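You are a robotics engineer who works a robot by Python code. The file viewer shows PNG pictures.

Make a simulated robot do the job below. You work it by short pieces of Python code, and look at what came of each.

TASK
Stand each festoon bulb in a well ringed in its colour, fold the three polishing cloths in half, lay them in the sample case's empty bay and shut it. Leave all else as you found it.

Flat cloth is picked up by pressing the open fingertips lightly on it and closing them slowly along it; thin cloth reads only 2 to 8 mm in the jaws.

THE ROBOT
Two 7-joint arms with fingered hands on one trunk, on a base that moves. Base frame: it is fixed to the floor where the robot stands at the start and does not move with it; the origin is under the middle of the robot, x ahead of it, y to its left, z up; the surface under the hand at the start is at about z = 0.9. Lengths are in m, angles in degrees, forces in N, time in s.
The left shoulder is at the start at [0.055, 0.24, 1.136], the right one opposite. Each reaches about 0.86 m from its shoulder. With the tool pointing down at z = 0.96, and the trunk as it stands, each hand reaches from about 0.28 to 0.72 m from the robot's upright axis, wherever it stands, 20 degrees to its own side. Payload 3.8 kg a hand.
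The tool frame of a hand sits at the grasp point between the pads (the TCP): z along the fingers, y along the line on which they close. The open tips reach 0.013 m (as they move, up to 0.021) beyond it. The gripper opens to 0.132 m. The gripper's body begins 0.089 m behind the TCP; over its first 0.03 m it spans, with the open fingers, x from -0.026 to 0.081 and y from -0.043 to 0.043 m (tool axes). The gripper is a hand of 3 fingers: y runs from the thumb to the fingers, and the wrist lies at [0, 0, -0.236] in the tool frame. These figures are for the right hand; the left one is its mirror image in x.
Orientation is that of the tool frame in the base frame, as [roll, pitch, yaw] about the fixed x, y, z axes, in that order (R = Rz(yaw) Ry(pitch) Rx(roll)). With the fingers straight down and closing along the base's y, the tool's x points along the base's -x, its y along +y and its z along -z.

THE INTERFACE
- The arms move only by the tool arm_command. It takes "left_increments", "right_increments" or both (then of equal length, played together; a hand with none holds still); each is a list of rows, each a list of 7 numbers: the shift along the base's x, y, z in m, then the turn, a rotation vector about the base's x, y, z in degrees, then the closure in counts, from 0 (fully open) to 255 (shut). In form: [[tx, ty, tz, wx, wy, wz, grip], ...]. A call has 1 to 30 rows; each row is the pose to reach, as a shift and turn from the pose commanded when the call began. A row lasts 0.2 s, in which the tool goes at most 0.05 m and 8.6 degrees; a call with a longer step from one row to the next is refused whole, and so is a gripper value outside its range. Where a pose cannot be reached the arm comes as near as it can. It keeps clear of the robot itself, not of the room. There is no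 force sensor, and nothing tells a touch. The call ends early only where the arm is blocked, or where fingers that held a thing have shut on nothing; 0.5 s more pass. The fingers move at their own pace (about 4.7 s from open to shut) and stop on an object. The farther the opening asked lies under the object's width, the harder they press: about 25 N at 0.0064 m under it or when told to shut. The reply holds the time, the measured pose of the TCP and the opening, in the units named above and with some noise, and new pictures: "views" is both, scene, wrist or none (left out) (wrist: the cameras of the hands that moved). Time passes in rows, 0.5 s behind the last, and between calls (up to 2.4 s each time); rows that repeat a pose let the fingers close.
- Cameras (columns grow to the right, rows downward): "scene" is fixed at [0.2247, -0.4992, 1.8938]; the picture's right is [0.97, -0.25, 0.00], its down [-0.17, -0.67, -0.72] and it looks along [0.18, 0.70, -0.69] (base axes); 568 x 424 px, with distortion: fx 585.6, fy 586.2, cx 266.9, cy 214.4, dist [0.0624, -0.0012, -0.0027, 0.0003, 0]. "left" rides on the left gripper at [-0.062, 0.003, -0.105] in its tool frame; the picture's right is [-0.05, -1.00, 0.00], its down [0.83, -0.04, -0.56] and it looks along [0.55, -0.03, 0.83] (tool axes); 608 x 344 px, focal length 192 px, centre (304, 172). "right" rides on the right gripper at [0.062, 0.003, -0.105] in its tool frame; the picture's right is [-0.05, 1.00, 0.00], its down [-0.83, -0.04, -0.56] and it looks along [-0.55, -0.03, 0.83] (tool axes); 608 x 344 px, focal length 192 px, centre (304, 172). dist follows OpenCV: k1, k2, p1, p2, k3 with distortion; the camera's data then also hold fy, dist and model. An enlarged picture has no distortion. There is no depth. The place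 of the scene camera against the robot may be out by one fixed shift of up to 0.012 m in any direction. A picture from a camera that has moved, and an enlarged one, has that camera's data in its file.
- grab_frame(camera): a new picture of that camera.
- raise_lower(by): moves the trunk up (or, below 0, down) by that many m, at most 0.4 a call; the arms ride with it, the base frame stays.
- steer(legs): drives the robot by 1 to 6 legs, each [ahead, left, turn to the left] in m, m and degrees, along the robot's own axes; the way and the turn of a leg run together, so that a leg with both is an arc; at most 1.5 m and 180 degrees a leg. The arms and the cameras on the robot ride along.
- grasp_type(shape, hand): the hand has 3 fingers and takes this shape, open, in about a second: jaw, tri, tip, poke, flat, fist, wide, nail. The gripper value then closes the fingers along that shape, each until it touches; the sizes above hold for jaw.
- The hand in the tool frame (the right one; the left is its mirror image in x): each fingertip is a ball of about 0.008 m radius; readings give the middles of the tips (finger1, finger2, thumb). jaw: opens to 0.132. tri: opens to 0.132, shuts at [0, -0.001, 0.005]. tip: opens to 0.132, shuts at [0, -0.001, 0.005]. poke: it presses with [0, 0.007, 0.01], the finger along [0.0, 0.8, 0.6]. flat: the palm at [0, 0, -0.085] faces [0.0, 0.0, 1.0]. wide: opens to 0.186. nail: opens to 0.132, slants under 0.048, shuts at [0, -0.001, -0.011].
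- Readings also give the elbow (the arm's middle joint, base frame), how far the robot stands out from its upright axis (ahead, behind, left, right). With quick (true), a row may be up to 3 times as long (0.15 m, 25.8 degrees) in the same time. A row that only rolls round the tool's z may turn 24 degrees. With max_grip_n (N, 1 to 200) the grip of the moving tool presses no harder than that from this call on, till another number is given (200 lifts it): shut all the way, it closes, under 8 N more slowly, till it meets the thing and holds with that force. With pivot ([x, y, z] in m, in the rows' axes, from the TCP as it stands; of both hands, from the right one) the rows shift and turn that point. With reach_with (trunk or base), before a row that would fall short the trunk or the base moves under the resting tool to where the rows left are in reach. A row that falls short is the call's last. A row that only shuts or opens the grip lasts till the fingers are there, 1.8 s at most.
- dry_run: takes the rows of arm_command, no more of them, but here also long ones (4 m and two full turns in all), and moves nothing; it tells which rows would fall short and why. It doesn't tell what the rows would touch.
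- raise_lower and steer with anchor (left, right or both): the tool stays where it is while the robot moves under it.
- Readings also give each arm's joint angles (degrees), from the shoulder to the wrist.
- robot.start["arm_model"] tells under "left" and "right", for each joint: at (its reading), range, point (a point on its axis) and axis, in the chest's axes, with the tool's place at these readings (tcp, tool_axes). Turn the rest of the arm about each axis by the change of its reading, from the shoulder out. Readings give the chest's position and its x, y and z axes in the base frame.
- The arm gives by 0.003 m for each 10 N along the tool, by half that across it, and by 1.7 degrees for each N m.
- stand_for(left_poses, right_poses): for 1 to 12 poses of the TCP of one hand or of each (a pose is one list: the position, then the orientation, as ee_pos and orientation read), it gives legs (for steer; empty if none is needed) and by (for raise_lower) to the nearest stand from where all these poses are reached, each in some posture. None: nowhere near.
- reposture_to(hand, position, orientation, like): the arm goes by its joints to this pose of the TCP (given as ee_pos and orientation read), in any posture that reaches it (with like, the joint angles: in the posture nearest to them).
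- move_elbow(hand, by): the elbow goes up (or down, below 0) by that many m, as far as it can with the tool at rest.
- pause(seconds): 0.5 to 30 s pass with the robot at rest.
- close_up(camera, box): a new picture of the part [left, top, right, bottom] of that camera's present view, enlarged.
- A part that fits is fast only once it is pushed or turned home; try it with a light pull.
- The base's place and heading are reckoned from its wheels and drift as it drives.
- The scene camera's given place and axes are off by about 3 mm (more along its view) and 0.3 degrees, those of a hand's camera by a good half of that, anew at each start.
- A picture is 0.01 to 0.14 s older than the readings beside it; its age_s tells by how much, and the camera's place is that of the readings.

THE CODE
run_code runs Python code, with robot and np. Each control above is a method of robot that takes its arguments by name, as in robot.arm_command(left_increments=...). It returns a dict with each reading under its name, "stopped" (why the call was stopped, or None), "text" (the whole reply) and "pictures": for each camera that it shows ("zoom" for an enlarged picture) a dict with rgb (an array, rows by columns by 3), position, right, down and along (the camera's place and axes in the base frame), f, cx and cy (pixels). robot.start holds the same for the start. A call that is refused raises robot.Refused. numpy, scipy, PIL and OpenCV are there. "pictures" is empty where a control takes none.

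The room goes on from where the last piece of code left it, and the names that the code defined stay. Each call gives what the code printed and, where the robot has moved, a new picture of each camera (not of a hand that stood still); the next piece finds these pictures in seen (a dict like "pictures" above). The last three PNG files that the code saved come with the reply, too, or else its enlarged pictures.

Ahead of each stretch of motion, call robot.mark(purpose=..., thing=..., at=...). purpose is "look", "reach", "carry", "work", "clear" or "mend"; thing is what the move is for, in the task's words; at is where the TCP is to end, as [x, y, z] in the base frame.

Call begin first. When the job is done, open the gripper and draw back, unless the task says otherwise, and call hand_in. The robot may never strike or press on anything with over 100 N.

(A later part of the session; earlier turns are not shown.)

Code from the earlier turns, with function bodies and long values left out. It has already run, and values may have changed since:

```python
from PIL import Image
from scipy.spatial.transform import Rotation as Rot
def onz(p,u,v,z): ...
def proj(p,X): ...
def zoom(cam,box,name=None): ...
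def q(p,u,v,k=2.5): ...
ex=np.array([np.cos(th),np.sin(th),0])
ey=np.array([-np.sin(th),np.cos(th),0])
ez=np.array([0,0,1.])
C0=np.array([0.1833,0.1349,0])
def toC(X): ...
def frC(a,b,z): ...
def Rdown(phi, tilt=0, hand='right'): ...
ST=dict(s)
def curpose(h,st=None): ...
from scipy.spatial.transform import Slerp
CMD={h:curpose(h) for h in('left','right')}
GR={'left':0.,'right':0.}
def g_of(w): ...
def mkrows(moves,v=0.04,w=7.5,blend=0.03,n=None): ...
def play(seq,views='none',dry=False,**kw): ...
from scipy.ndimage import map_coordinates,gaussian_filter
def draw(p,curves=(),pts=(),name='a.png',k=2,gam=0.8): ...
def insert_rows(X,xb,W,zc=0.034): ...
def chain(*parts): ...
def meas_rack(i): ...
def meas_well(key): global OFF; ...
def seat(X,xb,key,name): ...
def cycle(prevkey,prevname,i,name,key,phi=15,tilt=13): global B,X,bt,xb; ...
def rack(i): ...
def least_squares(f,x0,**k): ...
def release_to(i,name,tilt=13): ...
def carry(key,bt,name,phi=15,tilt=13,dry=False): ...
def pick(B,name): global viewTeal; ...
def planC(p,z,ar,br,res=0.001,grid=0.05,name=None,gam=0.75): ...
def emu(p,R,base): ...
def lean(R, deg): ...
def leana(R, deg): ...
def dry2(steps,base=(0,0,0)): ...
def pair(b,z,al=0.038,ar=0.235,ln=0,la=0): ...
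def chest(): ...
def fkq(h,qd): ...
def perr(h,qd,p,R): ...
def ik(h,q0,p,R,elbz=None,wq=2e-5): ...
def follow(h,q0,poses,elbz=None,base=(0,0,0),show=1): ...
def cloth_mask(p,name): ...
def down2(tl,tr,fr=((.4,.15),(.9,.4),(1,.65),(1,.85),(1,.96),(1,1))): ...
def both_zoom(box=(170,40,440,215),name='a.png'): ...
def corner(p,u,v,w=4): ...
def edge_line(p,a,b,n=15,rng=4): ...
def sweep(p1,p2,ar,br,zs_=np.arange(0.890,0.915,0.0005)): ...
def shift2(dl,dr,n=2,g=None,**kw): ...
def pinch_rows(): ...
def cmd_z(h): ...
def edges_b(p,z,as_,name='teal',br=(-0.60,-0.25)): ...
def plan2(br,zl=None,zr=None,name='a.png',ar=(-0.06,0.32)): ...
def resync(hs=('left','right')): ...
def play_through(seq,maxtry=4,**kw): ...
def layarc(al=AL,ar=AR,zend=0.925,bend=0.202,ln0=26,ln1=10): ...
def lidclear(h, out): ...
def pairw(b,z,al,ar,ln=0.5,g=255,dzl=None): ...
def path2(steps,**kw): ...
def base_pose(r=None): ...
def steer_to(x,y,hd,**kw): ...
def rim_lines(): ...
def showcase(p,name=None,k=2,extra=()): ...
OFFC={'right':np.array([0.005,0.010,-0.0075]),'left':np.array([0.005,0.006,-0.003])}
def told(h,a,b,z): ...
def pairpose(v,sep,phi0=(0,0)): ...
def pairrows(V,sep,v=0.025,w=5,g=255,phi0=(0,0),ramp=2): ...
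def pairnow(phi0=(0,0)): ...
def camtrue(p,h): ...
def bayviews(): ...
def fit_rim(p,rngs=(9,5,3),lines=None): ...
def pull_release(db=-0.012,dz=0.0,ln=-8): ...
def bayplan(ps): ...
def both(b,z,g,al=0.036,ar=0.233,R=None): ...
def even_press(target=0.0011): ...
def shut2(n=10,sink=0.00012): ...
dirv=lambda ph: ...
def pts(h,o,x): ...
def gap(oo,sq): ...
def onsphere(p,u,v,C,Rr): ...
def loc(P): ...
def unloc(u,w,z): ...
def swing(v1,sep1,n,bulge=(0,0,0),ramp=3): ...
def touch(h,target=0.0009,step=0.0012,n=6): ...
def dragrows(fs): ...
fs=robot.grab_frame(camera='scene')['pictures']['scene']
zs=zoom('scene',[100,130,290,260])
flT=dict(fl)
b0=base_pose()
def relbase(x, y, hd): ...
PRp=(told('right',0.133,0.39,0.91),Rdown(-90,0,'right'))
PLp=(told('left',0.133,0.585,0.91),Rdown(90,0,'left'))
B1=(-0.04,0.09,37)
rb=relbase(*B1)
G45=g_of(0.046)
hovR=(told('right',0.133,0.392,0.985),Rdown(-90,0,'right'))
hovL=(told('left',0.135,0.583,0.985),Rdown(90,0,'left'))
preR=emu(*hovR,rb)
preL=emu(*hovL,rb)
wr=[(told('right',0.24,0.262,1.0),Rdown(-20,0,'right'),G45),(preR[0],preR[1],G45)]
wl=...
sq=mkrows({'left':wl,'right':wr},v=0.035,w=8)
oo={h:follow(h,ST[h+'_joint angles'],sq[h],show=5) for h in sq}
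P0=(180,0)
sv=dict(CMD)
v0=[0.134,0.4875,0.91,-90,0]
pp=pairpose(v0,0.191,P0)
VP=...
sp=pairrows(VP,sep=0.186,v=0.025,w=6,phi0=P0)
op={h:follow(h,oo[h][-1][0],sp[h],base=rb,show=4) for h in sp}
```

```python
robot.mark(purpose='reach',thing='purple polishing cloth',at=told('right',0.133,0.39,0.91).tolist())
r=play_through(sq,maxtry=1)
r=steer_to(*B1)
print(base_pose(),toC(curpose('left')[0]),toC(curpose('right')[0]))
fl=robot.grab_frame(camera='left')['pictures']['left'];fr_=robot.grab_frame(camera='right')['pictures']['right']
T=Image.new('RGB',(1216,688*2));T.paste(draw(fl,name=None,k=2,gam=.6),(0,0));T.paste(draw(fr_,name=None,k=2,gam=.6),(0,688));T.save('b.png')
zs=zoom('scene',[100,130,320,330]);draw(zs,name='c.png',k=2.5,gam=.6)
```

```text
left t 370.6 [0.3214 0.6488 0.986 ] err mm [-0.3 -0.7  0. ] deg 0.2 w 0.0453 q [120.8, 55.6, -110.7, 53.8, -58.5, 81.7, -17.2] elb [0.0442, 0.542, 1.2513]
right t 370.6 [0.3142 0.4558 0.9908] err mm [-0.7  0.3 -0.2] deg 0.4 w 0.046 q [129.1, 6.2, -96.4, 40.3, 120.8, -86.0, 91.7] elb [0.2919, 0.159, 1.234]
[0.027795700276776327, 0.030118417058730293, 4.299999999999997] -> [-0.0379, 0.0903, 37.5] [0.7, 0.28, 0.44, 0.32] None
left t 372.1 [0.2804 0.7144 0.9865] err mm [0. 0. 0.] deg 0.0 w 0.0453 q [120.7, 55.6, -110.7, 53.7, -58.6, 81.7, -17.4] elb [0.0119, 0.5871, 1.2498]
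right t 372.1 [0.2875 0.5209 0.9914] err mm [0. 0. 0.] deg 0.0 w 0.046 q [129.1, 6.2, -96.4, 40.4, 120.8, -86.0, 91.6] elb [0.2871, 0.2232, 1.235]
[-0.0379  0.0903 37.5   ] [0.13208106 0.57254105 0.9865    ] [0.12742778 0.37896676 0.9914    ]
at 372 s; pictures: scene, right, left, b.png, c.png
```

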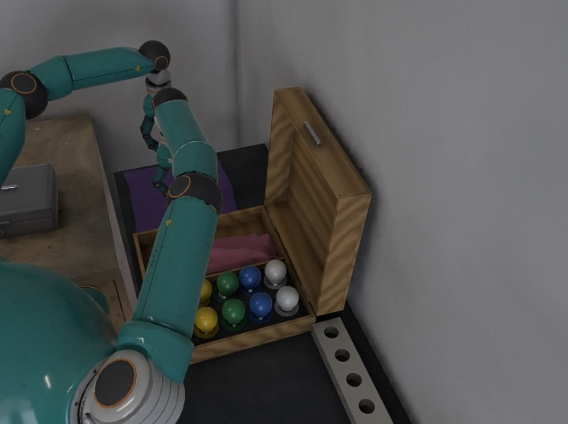

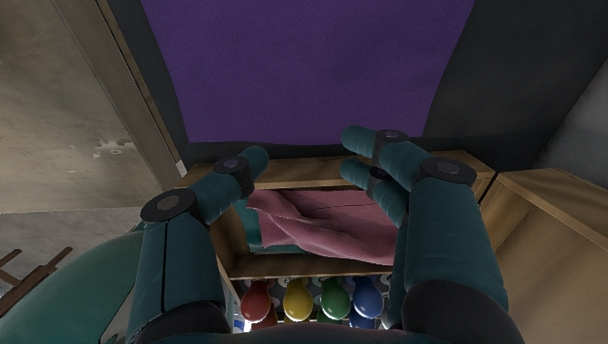

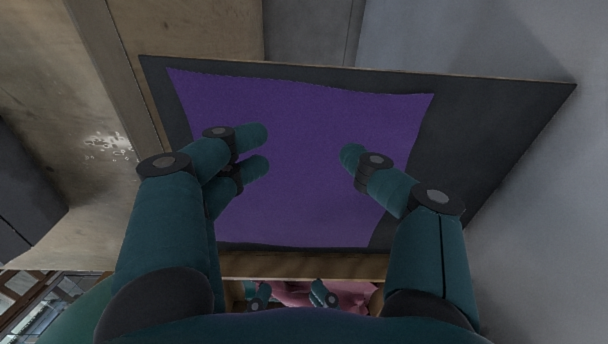

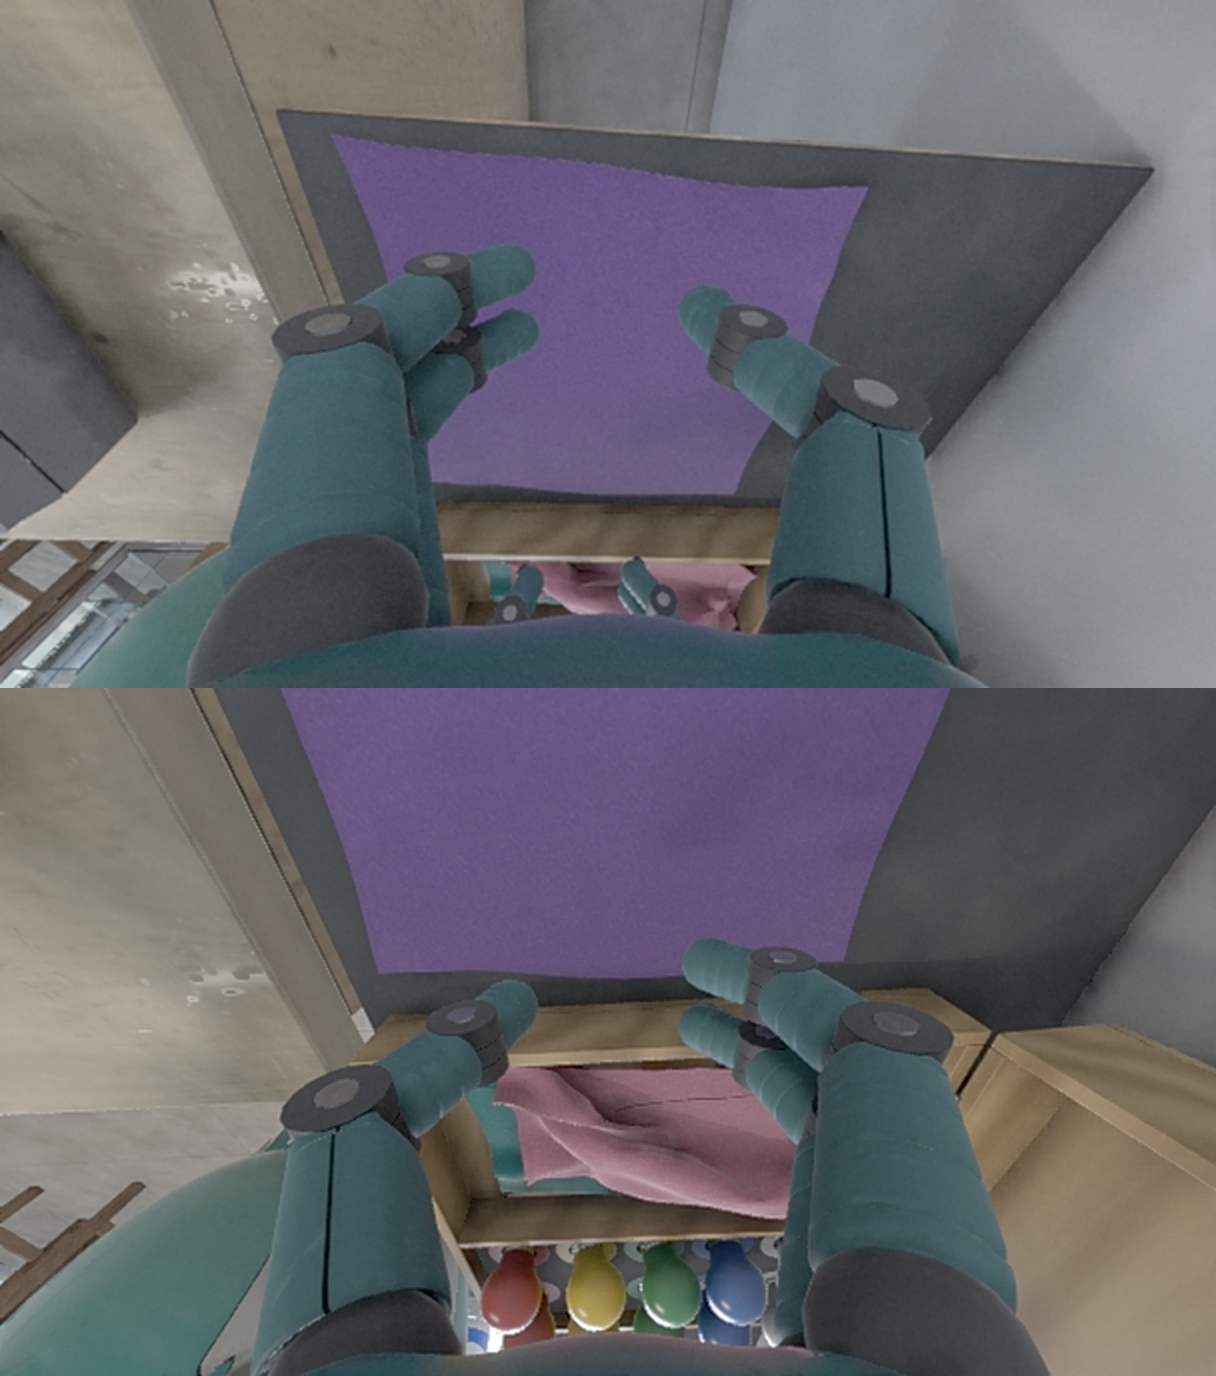

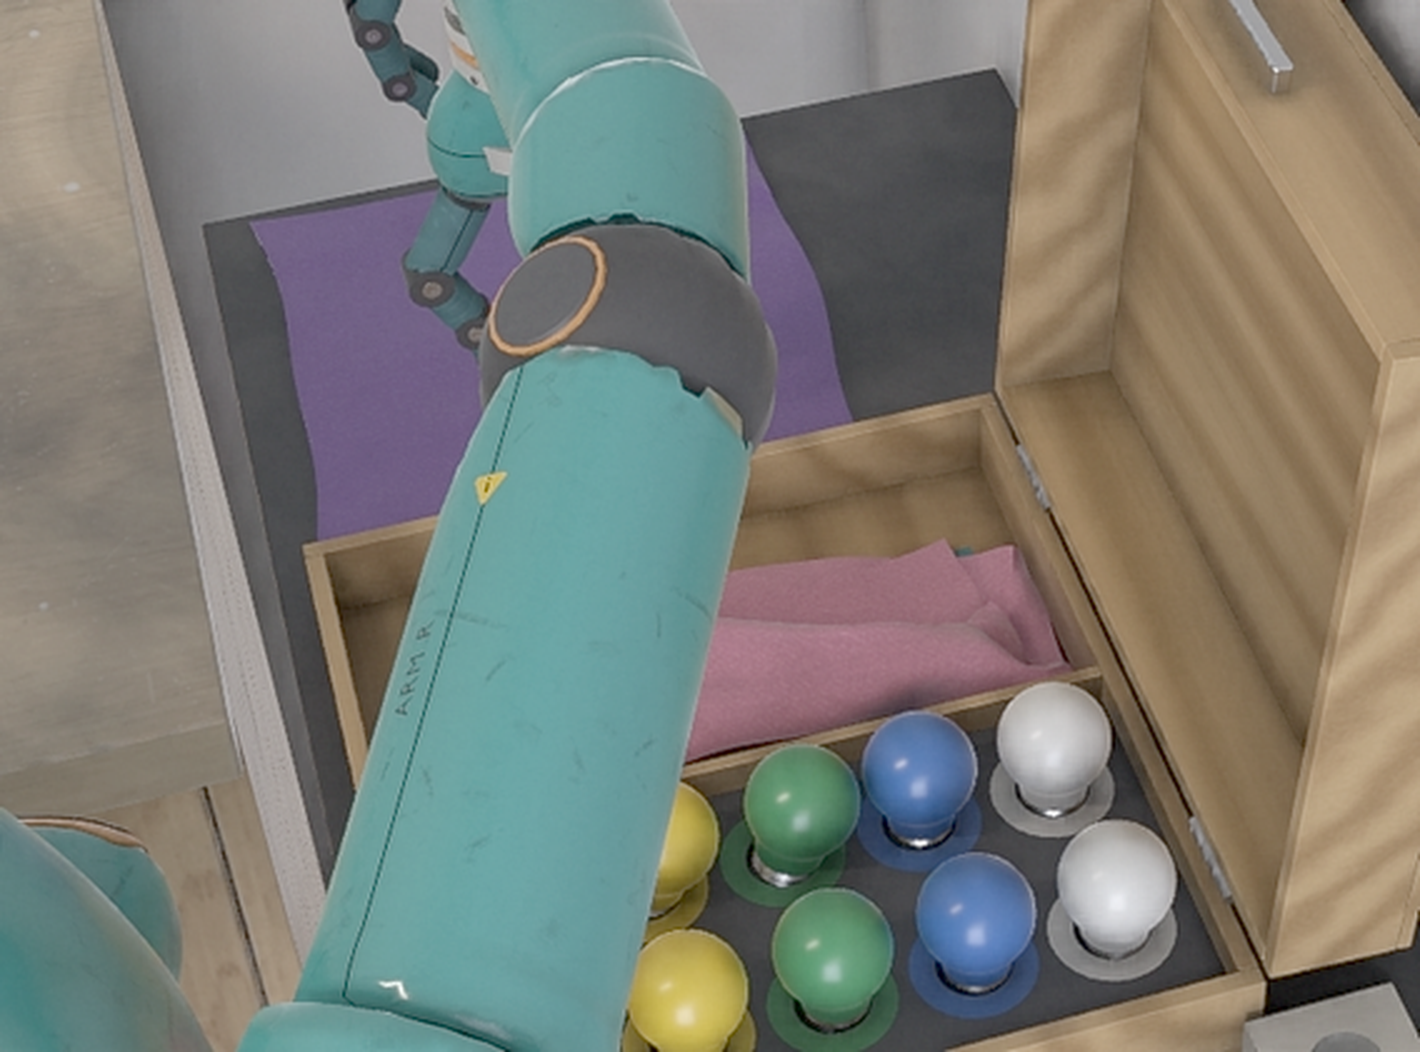

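```python
for z in(0.895,0.8985,0.902):
    print('L',z,[toC(onz(*q(fl,*uv,k=2),z))[:2].round(4) for uv in[(331,134),(868,186),(600,160),(733,493),(278,110),(1153,168)]])
for z in(0.899,0.9025,0.906):
    print('R',z,[toC(onz(*q(fr_,uv[0],uv[1]-688,k=2),z))[:2].round(4) for uv in[(378,973),(843,960),(610,978),(386,1014),(930,989)]])
print('R rim',[toC(onz(*q(fr_,uv[0],uv[1]-688,k=2),0.9385+0.006))[:2].round(4) for uv in[(992,1031),(600,1052),(480,1055)]])
print('scene',[toC(onz(*q(zs,*uv),0.897))[:2].round(4) for uv in[(249,224),(204,227),(995,69)]])
def edges_a(p,z,bs,name='purple',ar=(-0.03,0.31)):
    m=cloth_mask(p,name).astype(np.float32);out=[]
    for b in bs:
        as_=np.arange(*ar,0.0002);uv=proj(p,C0+as_[:,None]*ex+b*ey+z*ez);v=map_coordinates(m,[uv[:,1],uv[:,0]],order=1,mode='constant')>0.5
        out.append((b,round(as_[v].min(),4),round(as_[v].max(),4),round((as_[v].min()+as_[v].max())/2,4)) if v.any() else None)
    return out
print(edges_a(fl,0.8985,[0.59,0.58,0.57,0.56]));print(edges_a(fr_,0.9025,[0.36,0.37,0.38,0.39,0.41,0.44]))
```

```text
L 0.895 [array([0.005 , 0.6119]), array([0.2558, 0.6023]), array([0.1265, 0.6073]), array([0.2456, 0.3622]), array([-0.0149,  0.6202]), array([0.3858, 0.6167])]
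L 0.8985 [array([0.0072, 0.6124]), array([0.2535, 0.6029]), array([0.1265, 0.6078]), array([0.2435, 0.367 ]), array([-0.0124,  0.6205]), array([0.3813, 0.617 ])]
L 0.902 [array([0.0094, 0.6128]), array([0.2513, 0.6034]), array([0.1266, 0.6083]), array([0.2414, 0.3719]), array([-0.0098,  0.6208]), array([0.3767, 0.6174])]
R 0.899 [array([-0.0014,  0.3565]), array([0.2549, 0.35  ]), array([0.1274, 0.3463]), array([-0.007 ,  0.3301]), array([0.3096, 0.3293])]
R 0.9025 [array([0.001, 0.358]), array([0.2527, 0.3517]), array([0.1275, 0.348 ]), array([-0.0045,  0.3321]), array([0.3064, 0.3313])]
R 0.906 [array([0.0034, 0.3595]), array([0.2505, 0.3533]), array([0.1276, 0.3497]), array([-0.0021,  0.3341]), array([0.3032, 0.3333])]
R rim [array([0.3066, 0.3309]), array([0.1214, 0.3288]), array([0.0624, 0.3303])]
scene [array([0.0074, 0.6137]), array([-0.0144,  0.6183]), array([0.4017, 0.6203])]
[(0.59, np.float64(0.0098), np.float64(0.254), np.float64(0.1319)), (0.58, np.float64(0.0108), np.float64(0.253), np.float64(0.1319)), (0.57, np.float64(0.0118), np.float64(0.2536), np.float64(0.1327)), (0.56, np.float64(0.0122), np.float64(0.2542), np.float64(0.1332))]
[(0.36, np.float64(0.0012), np.float64(0.2534), np.float64(0.1273)), (0.37, np.float64(0.0024), np.float64(0.2528), np.float64(0.1276)), (0.38, np.float64(0.004), np.float64(0.2528), np.float64(0.1284)), (0.39, np.float64(0.0054), np.float64(0.253), np.float64(0.1292)), (0.41, np.float64(0.008), np.float64(0.2552), np.float64(0.1316)), (0.44, np.float64(0.009), np.float64(0.2602), np.float64(0.1346))]
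at 372 s; pictures: none, as the robot has not moved
```

```python
OFFC['right']=(0.004,0.008,-0.006);OFFC['left']=(0.003,0.005,-0.001)
RpR=leana(Rdown(-90,0,'right'),0.7);RpL=leana(Rdown(90,0,'left'),-0.7)
tl=frC(0.1315,0.580,0.913);tr=frC(0.128,0.377,0.9185)
seq={}
for h,t,R_ in(('left',tl,RpL),('right',tr,RpR)):
    p0,Rs=CMD[h];sl=Slerp([0,1],Rot.from_matrix([Rs,R_]))
    seq[h]=[(np.r_[p0[:2]+(t-p0)[:2]*f,p0[2]+(t-p0)[2]*g_],sl(f).as_matrix(),G45) for f,g_ in((.3,.1),(.8,.33),(1,.58),(1,.8),(1,.94),(1,1))]
robot.mark(purpose='reach',thing='purple polishing cloth',at=tr.tolist())
r=play_through(seq,maxtry=1)
def touch2(target=0.001,step=0.0014,n=7):
    for k in range(n):
        e={h:(curpose(h)[0]-CMD[h][0])[2] for h in('left','right')}
        d={h:-(step if e[h]<0.0004 else 0.0009) for h in e if e[h]<target-0.0003}
        if not d: break
        play_through({h:[(CMD[h][0]+[0,0,d[h]],CMD[h][1],GR[h])] for h in d},maxtry=1)
touch2()
print(ST['left_fingertips'],ST['right_fingertips'])
o=both_zoom(box=(150,20,460,220))
```

```text
left t 373.8 [0.2795 0.7226 0.9129] err mm [ 0.1  0.8 -0.1] deg 0.4 w 0.0453 q [113.5, 53.7, -110.4, 53.1, -60.0, 75.2, -17.9] elb [0.0191, 0.593, 1.213]
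right t 373.8 [0.2885 0.5195 0.9182] err mm [ 0.3  0.5 -0.3] deg 0.3 w 0.046 q [122.9, 6.0, -97.9, 45.5, 115.8, -78.7, 94.9] elb [0.301, 0.224, 1.2]
left t 374.3 [0.2793 0.7227 0.9109] err mm [-0.1  0.9 -0.7] deg 0.4 w 0.0453 q [113.3, 53.7, -110.4, 53.1, -60.1, 75.0, -17.9] elb [0.0201, 0.5939, 1.2119]
right t 374.3 [0.2882 0.5195 0.9171] err mm [0.  0.5 0. ] deg 0.2 w 0.046 q [122.7, 5.9, -97.9, 45.5, 115.7, -78.6, 94.9] elb [0.3012, 0.2241, 1.1988]
left t 374.9 [0.2793 0.7229 0.9099] err mm [-0.1  1.1 -0.3] deg 0.4 w 0.0453 q [113.2, 53.6, -110.4, 53.1, -60.1, 74.9, -17.9] elb [0.0201, 0.5939, 1.2119]
right t 374.9 [0.2884 0.5197 0.9158] err mm [0.2 0.7 0.1] deg 0.3 w 0.046 q [122.6, 5.9, -97.9, 45.4, 115.6, -78.5, 94.9] elb [0.301, 0.224, 1.198]
left t 375.3 [0.2793 0.7226 0.9089] err mm [-0.1  0.8  0.1] deg 0.4 w 0.0453 q [113.0, 53.6, -110.4, 53.0, -60.1, 74.8, -17.9] elb [0.0202, 0.594, 1.211]
right t 375.3 [0.2884 0.5197 0.9151] err mm [0.2 0.7 0.8] deg 0.2 w 0.046 q [122.5, 5.8, -97.9, 45.4, 115.6, -78.5, 94.9] elb [0.301, 0.224, 1.198]
left t 375.7 [0.2791 0.7223 0.9077] err mm [-0.3  0.5  0.3] deg 0.4 w 0.0453 q [112.9, 53.6, -110.4, 53.1, -60.1, 74.7, -17.8] elb [0.0202, 0.594, 1.211]
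left t 376.1 [0.279  0.7223 0.9074] err mm [-0.4  0.5  1.4] deg 0.4 w 0.0455 q [112.9, 53.6, -110.4, 53.1, -60.2, 74.6, -17.8] elb [0.0199, 0.5939, 1.21]
right t 376.1 [0.2883 0.5196 0.9149] err mm [0.1 0.6 1.5] deg 0.3 w 0.0462 q [122.4, 5.8, -97.9, 45.3, 115.6, -78.5, 94.9] elb [0.301, 0.224, 1.198]
[[-0.0125, 0.0309, 0.0048], [0.0113, 0.0312, 0.0047], [0.0006, -0.0329, 0.0038]] [[0.0122, 0.031, 0.006], [-0.0127, 0.0308, 0.0044], [0.0004, -0.032, 0.0044]]
at 376 s; pictures: scene, right, left, a.png
```

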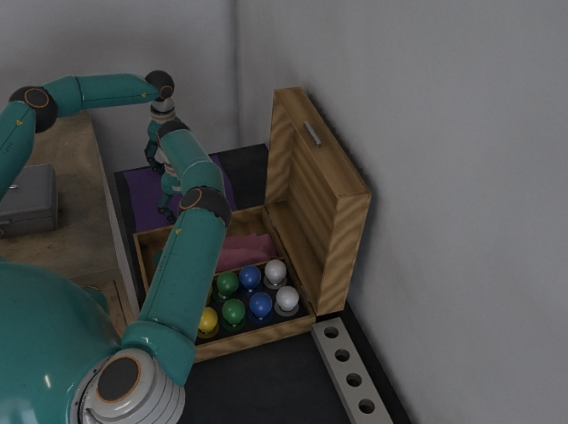

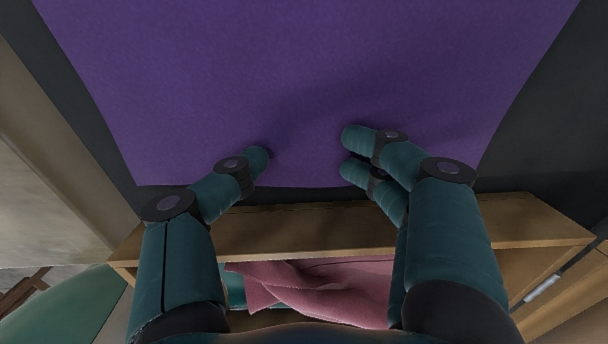

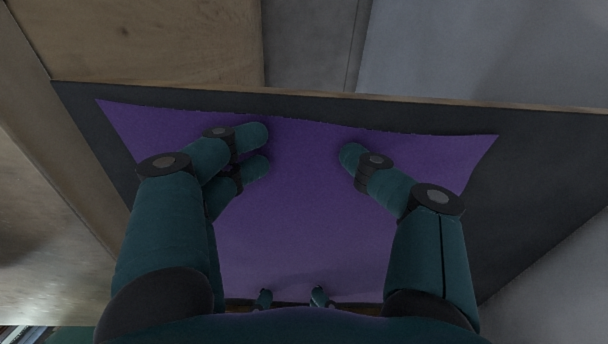

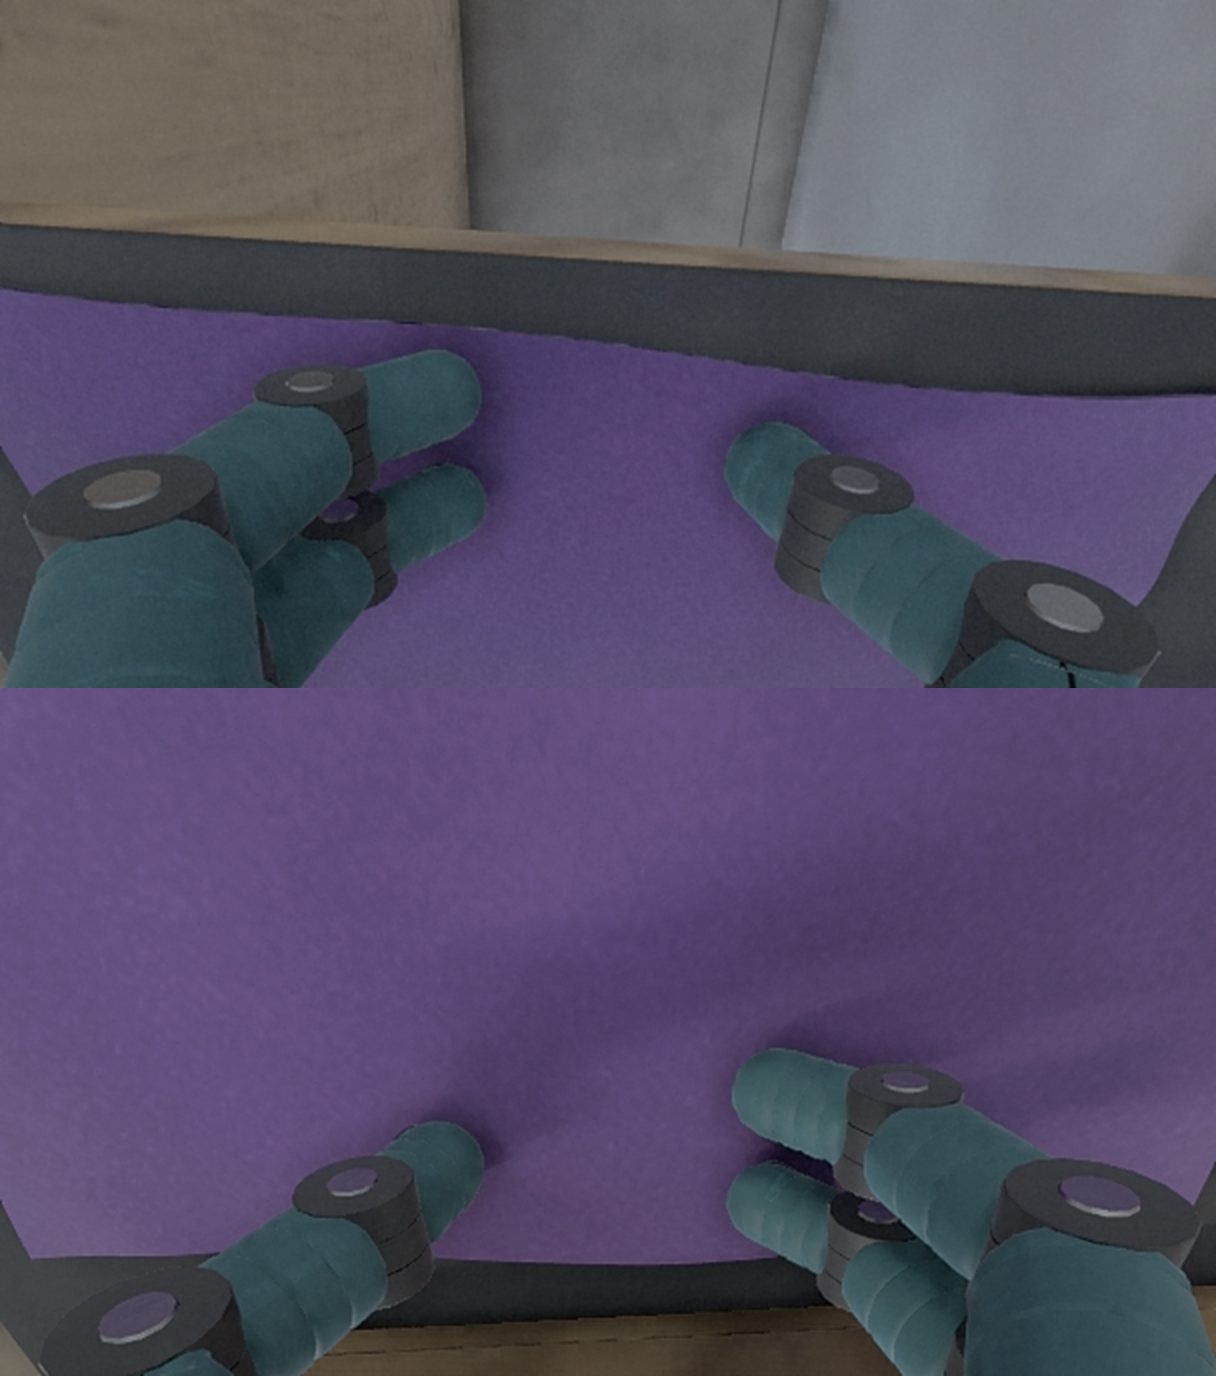

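```python
for h in('left','right'):
    p_,R_=curpose(h);print(h,[(p_+R_@np.array(f))[2].round(4) for f in ST[h+'_fingertips']],Rot.from_matrix(R_@CMD[h][1].T).as_rotvec(degrees=True).round(2))
robot.mark(purpose='work',thing='purple polishing cloth',at=CMD['right'][0].tolist())
seq={h:[(CMD[h][0]+[0,0,0.0004-0.00012*i],CMD[h][1],255) for i in range(1,11)] for h in('left','right')}
r=play_through(seq,maxtry=3,max_grip_n=200)
print(ST['left_fingertips'],ST['right_fingertips'])
o=both_zoom(box=(150,20,460,220))
fl=robot.grab_frame(camera='left')['pictures']['left'];fr_=robot.grab_frame(camera='right')['pictures']['right']
print(edges_a(fl,0.8955,[0.60,0.59,0.58,0.57,0.56]));print(edges_a(fr_,0.9025,[0.36,0.37,0.38,0.39,0.41,0.44]))
```

```text
left [np.float64(0.9029), np.float64(0.903), np.float64(0.9033)] [ 0.11 -0.19 -0.28]
right [np.float64(0.9092), np.float64(0.9108), np.float64(0.9102)] [ 0.09  0.11 -0.28]
left t 380.7 [0.2796 0.7222 0.909 ] err mm [0.2 0.4 3.8] deg 0.4 w 0.0004 q [112.9, 53.5, -110.3, 52.8, -60.1, 74.8, -18.0] elb [0.0199, 0.593, 1.211]
right t 380.7 [0.2882 0.5204 0.914 ] err mm [0.  1.4 1.4] deg 0.4 w 0.0057 q [122.4, 5.8, -97.9, 45.4, 115.3, -78.1, 95.0] elb [0.3009, 0.224, 1.1969]
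[[-0.0117, 0.0022, 0.0032], [0.0121, 0.0021, 0.005], [0.0008, -0.0104, 0.0033]] [[0.0124, 0.0125, 0.0035], [-0.0116, 0.0159, 0.0021], [0.0005, -0.0001, 0.0013]]
[(0.6, np.float64(0.0552), np.float64(0.2276), np.float64(0.1414)), (0.59, np.float64(0.0562), np.float64(0.2284), np.float64(0.1423)), (0.58, np.float64(0.056), np.float64(0.2288), np.float64(0.1424)), (0.57, np.float64(0.1112), np.float64(0.2318), np.float64(0.1715)), (0.56, np.float64(0.1102), np.float64(0.2348), np.float64(0.1725))]
[(0.36, np.float64(0.0756), np.float64(0.2316), np.float64(0.1536)), (0.37, np.float64(0.0298), np.float64(0.2316), np.float64(0.1307)), (0.38, np.float64(0.0322), np.float64(0.2318), np.float64(0.132)), (0.39, np.float64(0.0342), np.float64(0.233), np.float64(0.1336)), (0.41, np.float64(0.0388), np.float64(0.2346), np.float64(0.1367)), (0.44, np.float64(0.043), np.float64(0.2396), np.float64(0.1413))]
at 381 s; pictures: scene, right, left, a.png
```

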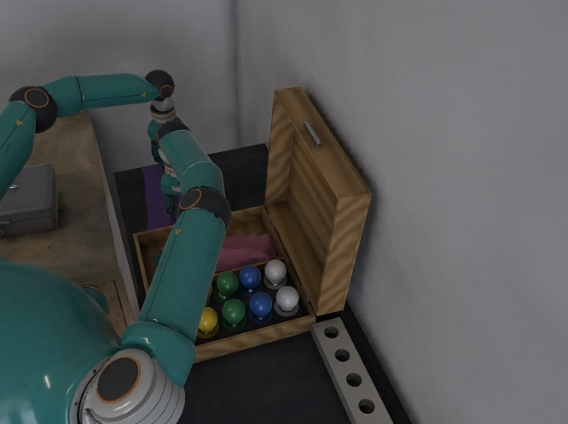

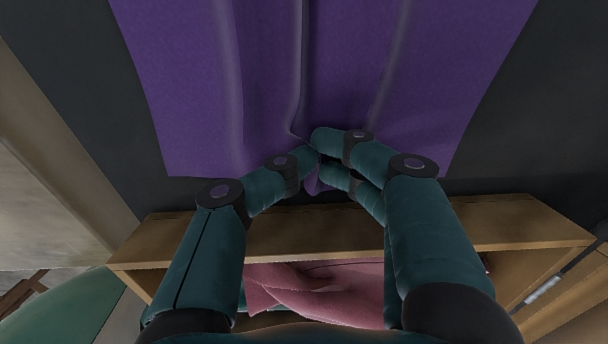

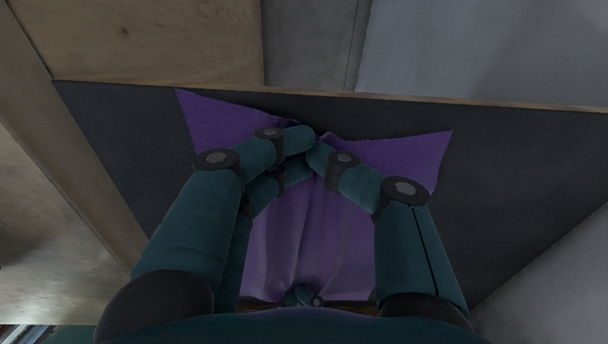

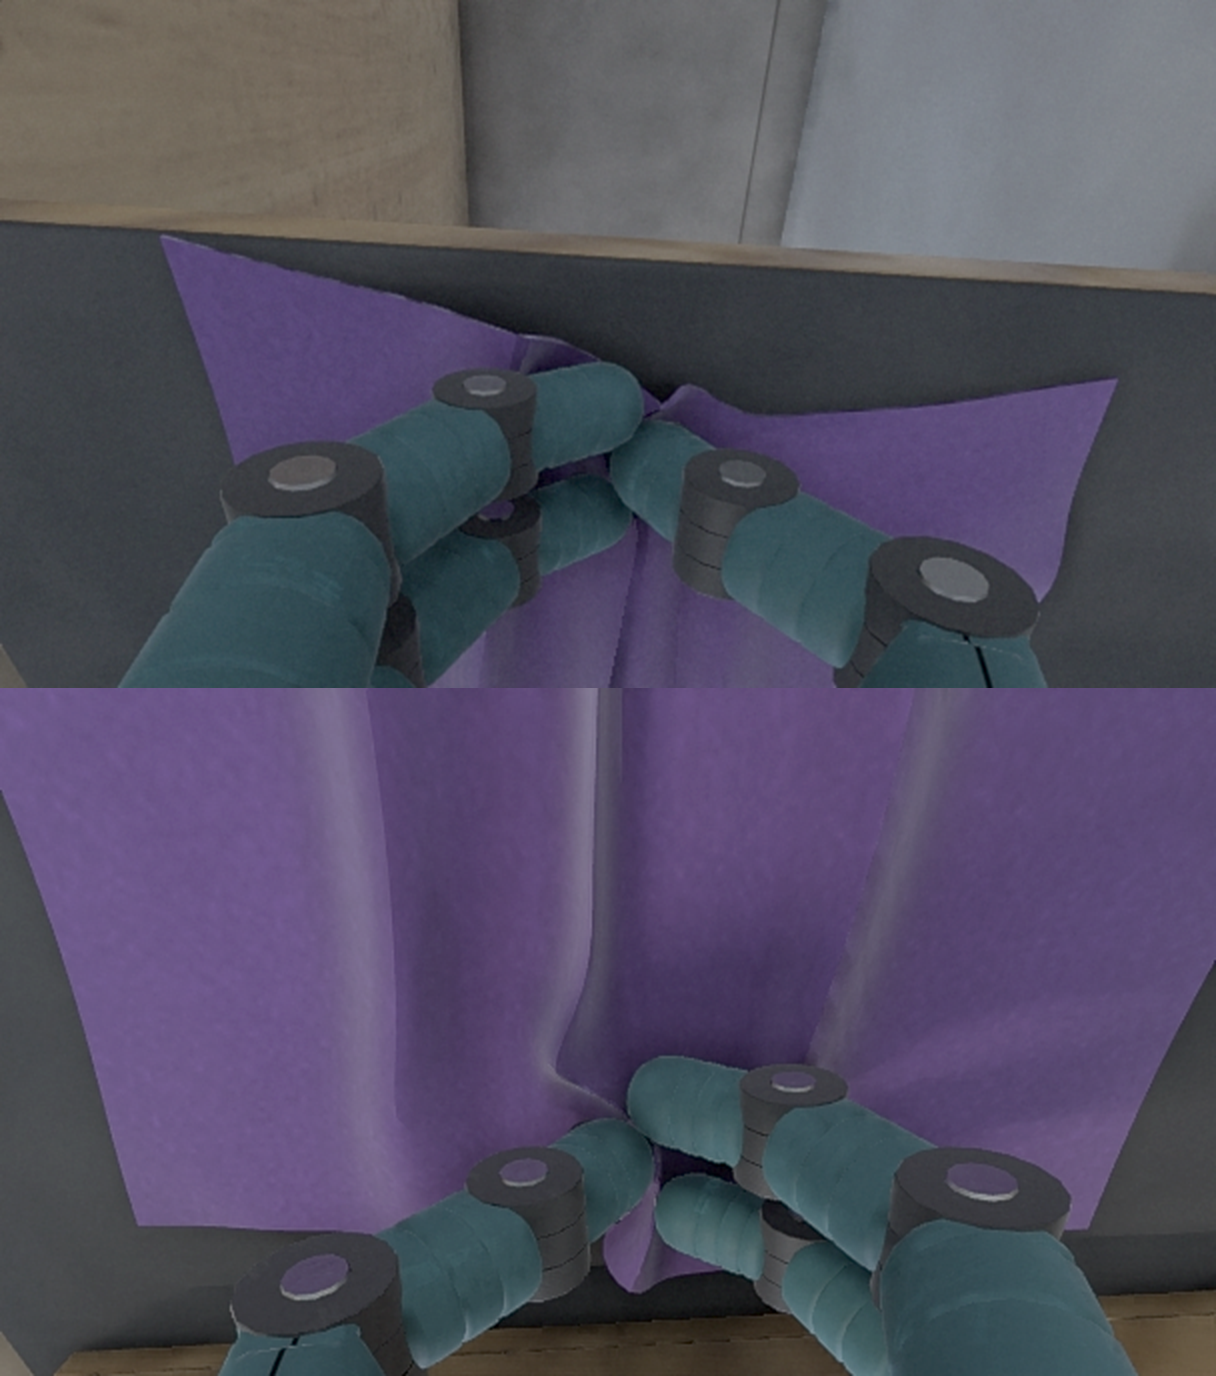

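```python
seq={h:[(CMD[h][0]+[0,0,dz+(0.002 if h=='left' else 0)]+ey*(f*(-0.0025 if h=='left' else 0.0025)),CMD[h][1],255) for dz,f in((.003,0),(.008,.3),(.015,.7),(.024,1),(.03,1))] for h in('left','right')}
r=play_through(seq,maxtry=2)
print(ST['left_fingertips'],ST['right_fingertips'])
o=both_zoom(box=(150,20,460,260))
zs=zoom('scene',[110,120,250,250]);draw(zs,name='c.png',k=2,gam=.6)
```

```text
left t 382.2 [0.2793 0.7197 0.9376] err mm [-0.2  0.4  0.4] deg 0.4 w 0.0 q [115.8, 54.8, -109.9, 54.0, -60.3, 77.5, -17.2] elb [0.015, 0.593, 1.2261]
right t 382.2 [0.2876 0.5224 0.9428] err mm [-0.4  0.9  0.2] deg 0.2 w 0.0024 q [125.5, 5.8, -98.3, 43.8, 118.4, -80.6, 93.7] elb [0.295, 0.225, 1.213]
[[-0.0118, -0.0001, 0.0029], [0.0121, 0.001, 0.0058], [-0.0003, -0.009, 0.0017]] [[0.012, 0.0125, 0.005], [-0.0117, 0.0152, 0.0019], [-0.0001, 0.0012, 0.0023]]
at 382 s; pictures: scene, right, left, a.png, c.png
```

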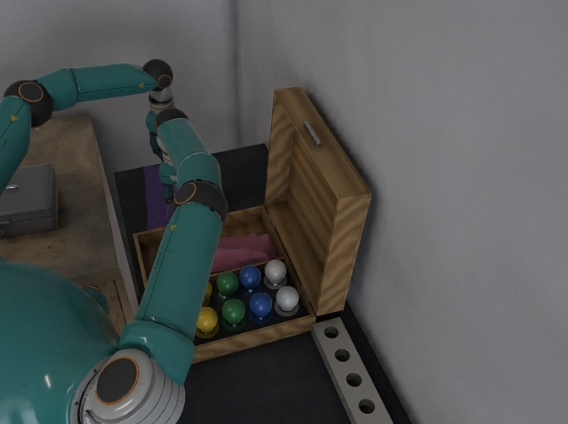

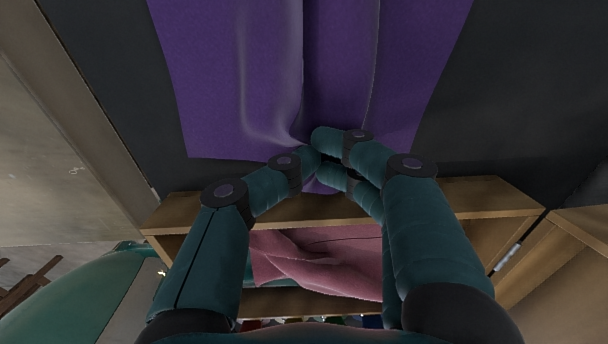

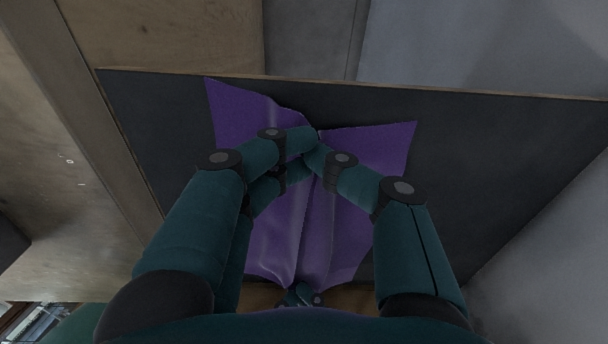

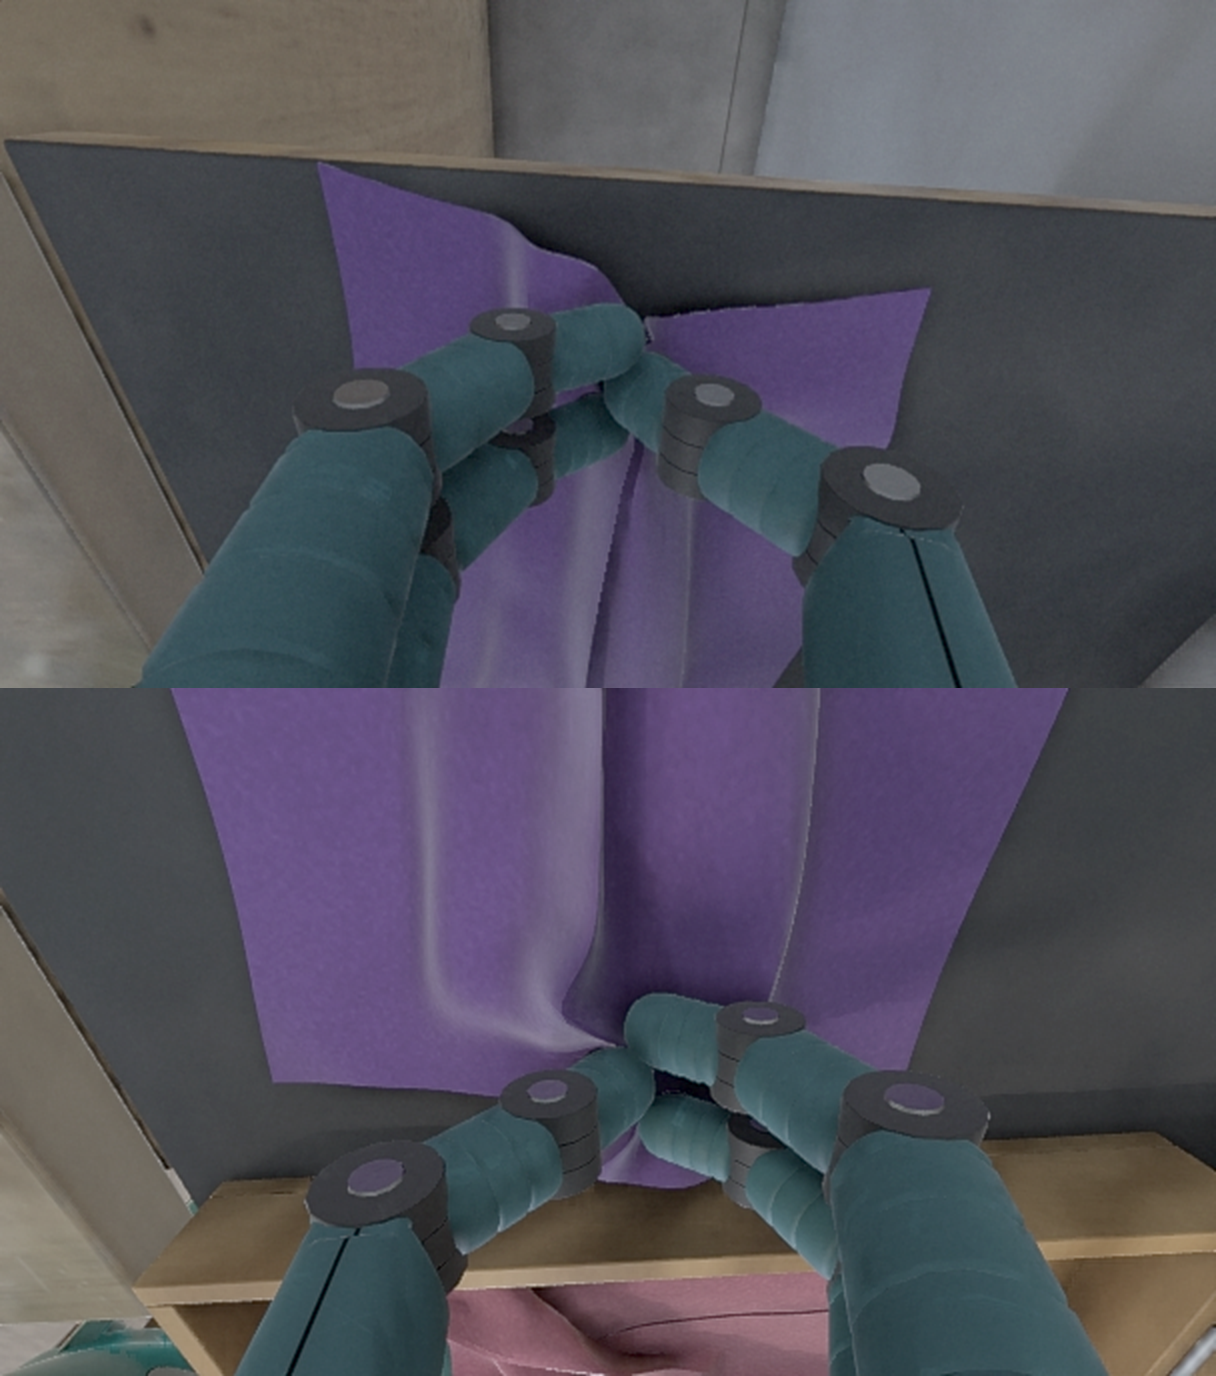

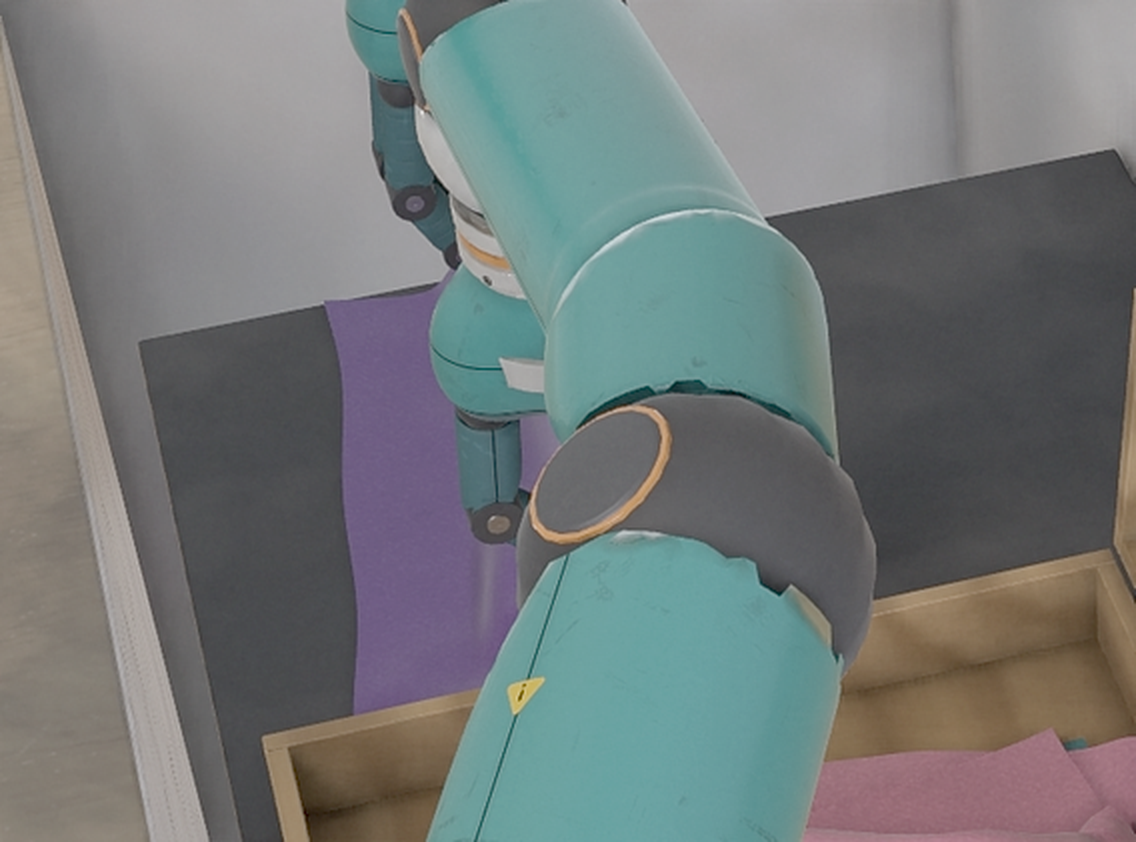

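```python
o=both_zoom(box=(255,105,365,205))
fl=robot.grab_frame(camera='left')['pictures']['left'];fr_=robot.grab_frame(camera='right')['pictures']['right']
print(edges_a(fl,0.8955,[0.61,0.60,0.59,0.58,0.5,0.45]));print(edges_a(fr_,0.9025,[0.36,0.37,0.38,0.39,0.41,0.44]))
z5=zoom('left',[250,250,360,320]);draw(z5,name='c.png',k=2,gam=.6)
```

```text
[(0.61, np.float64(0.058), np.float64(0.0966), np.float64(0.0773)), (0.6, np.float64(0.0586), np.float64(0.122), np.float64(0.0903)), (0.59, np.float64(0.058), np.float64(0.2188), np.float64(0.1384)), (0.58, np.float64(0.058), np.float64(0.2192), np.float64(0.1386)), (0.5, np.float64(0.0982), np.float64(0.1948), np.float64(0.1465)), (0.45, np.float64(0.0742), np.float64(0.218), np.float64(0.1461))]
[(0.36, np.float64(0.0828), np.float64(0.2146), np.float64(0.1487)), (0.37, np.float64(0.0294), np.float64(0.2182), np.float64(0.1238)), (0.38, np.float64(0.0314), np.float64(0.2188), np.float64(0.1251)), (0.39, np.float64(0.0334), np.float64(0.22), np.float64(0.1267)), (0.41, np.float64(0.0378), np.float64(0.2228), np.float64(0.1303)), (0.44, np.float64(0.0422), np.float64(0.2282), np.float64(0.1352))]
at 382 s; pictures: a.png, c.png
```

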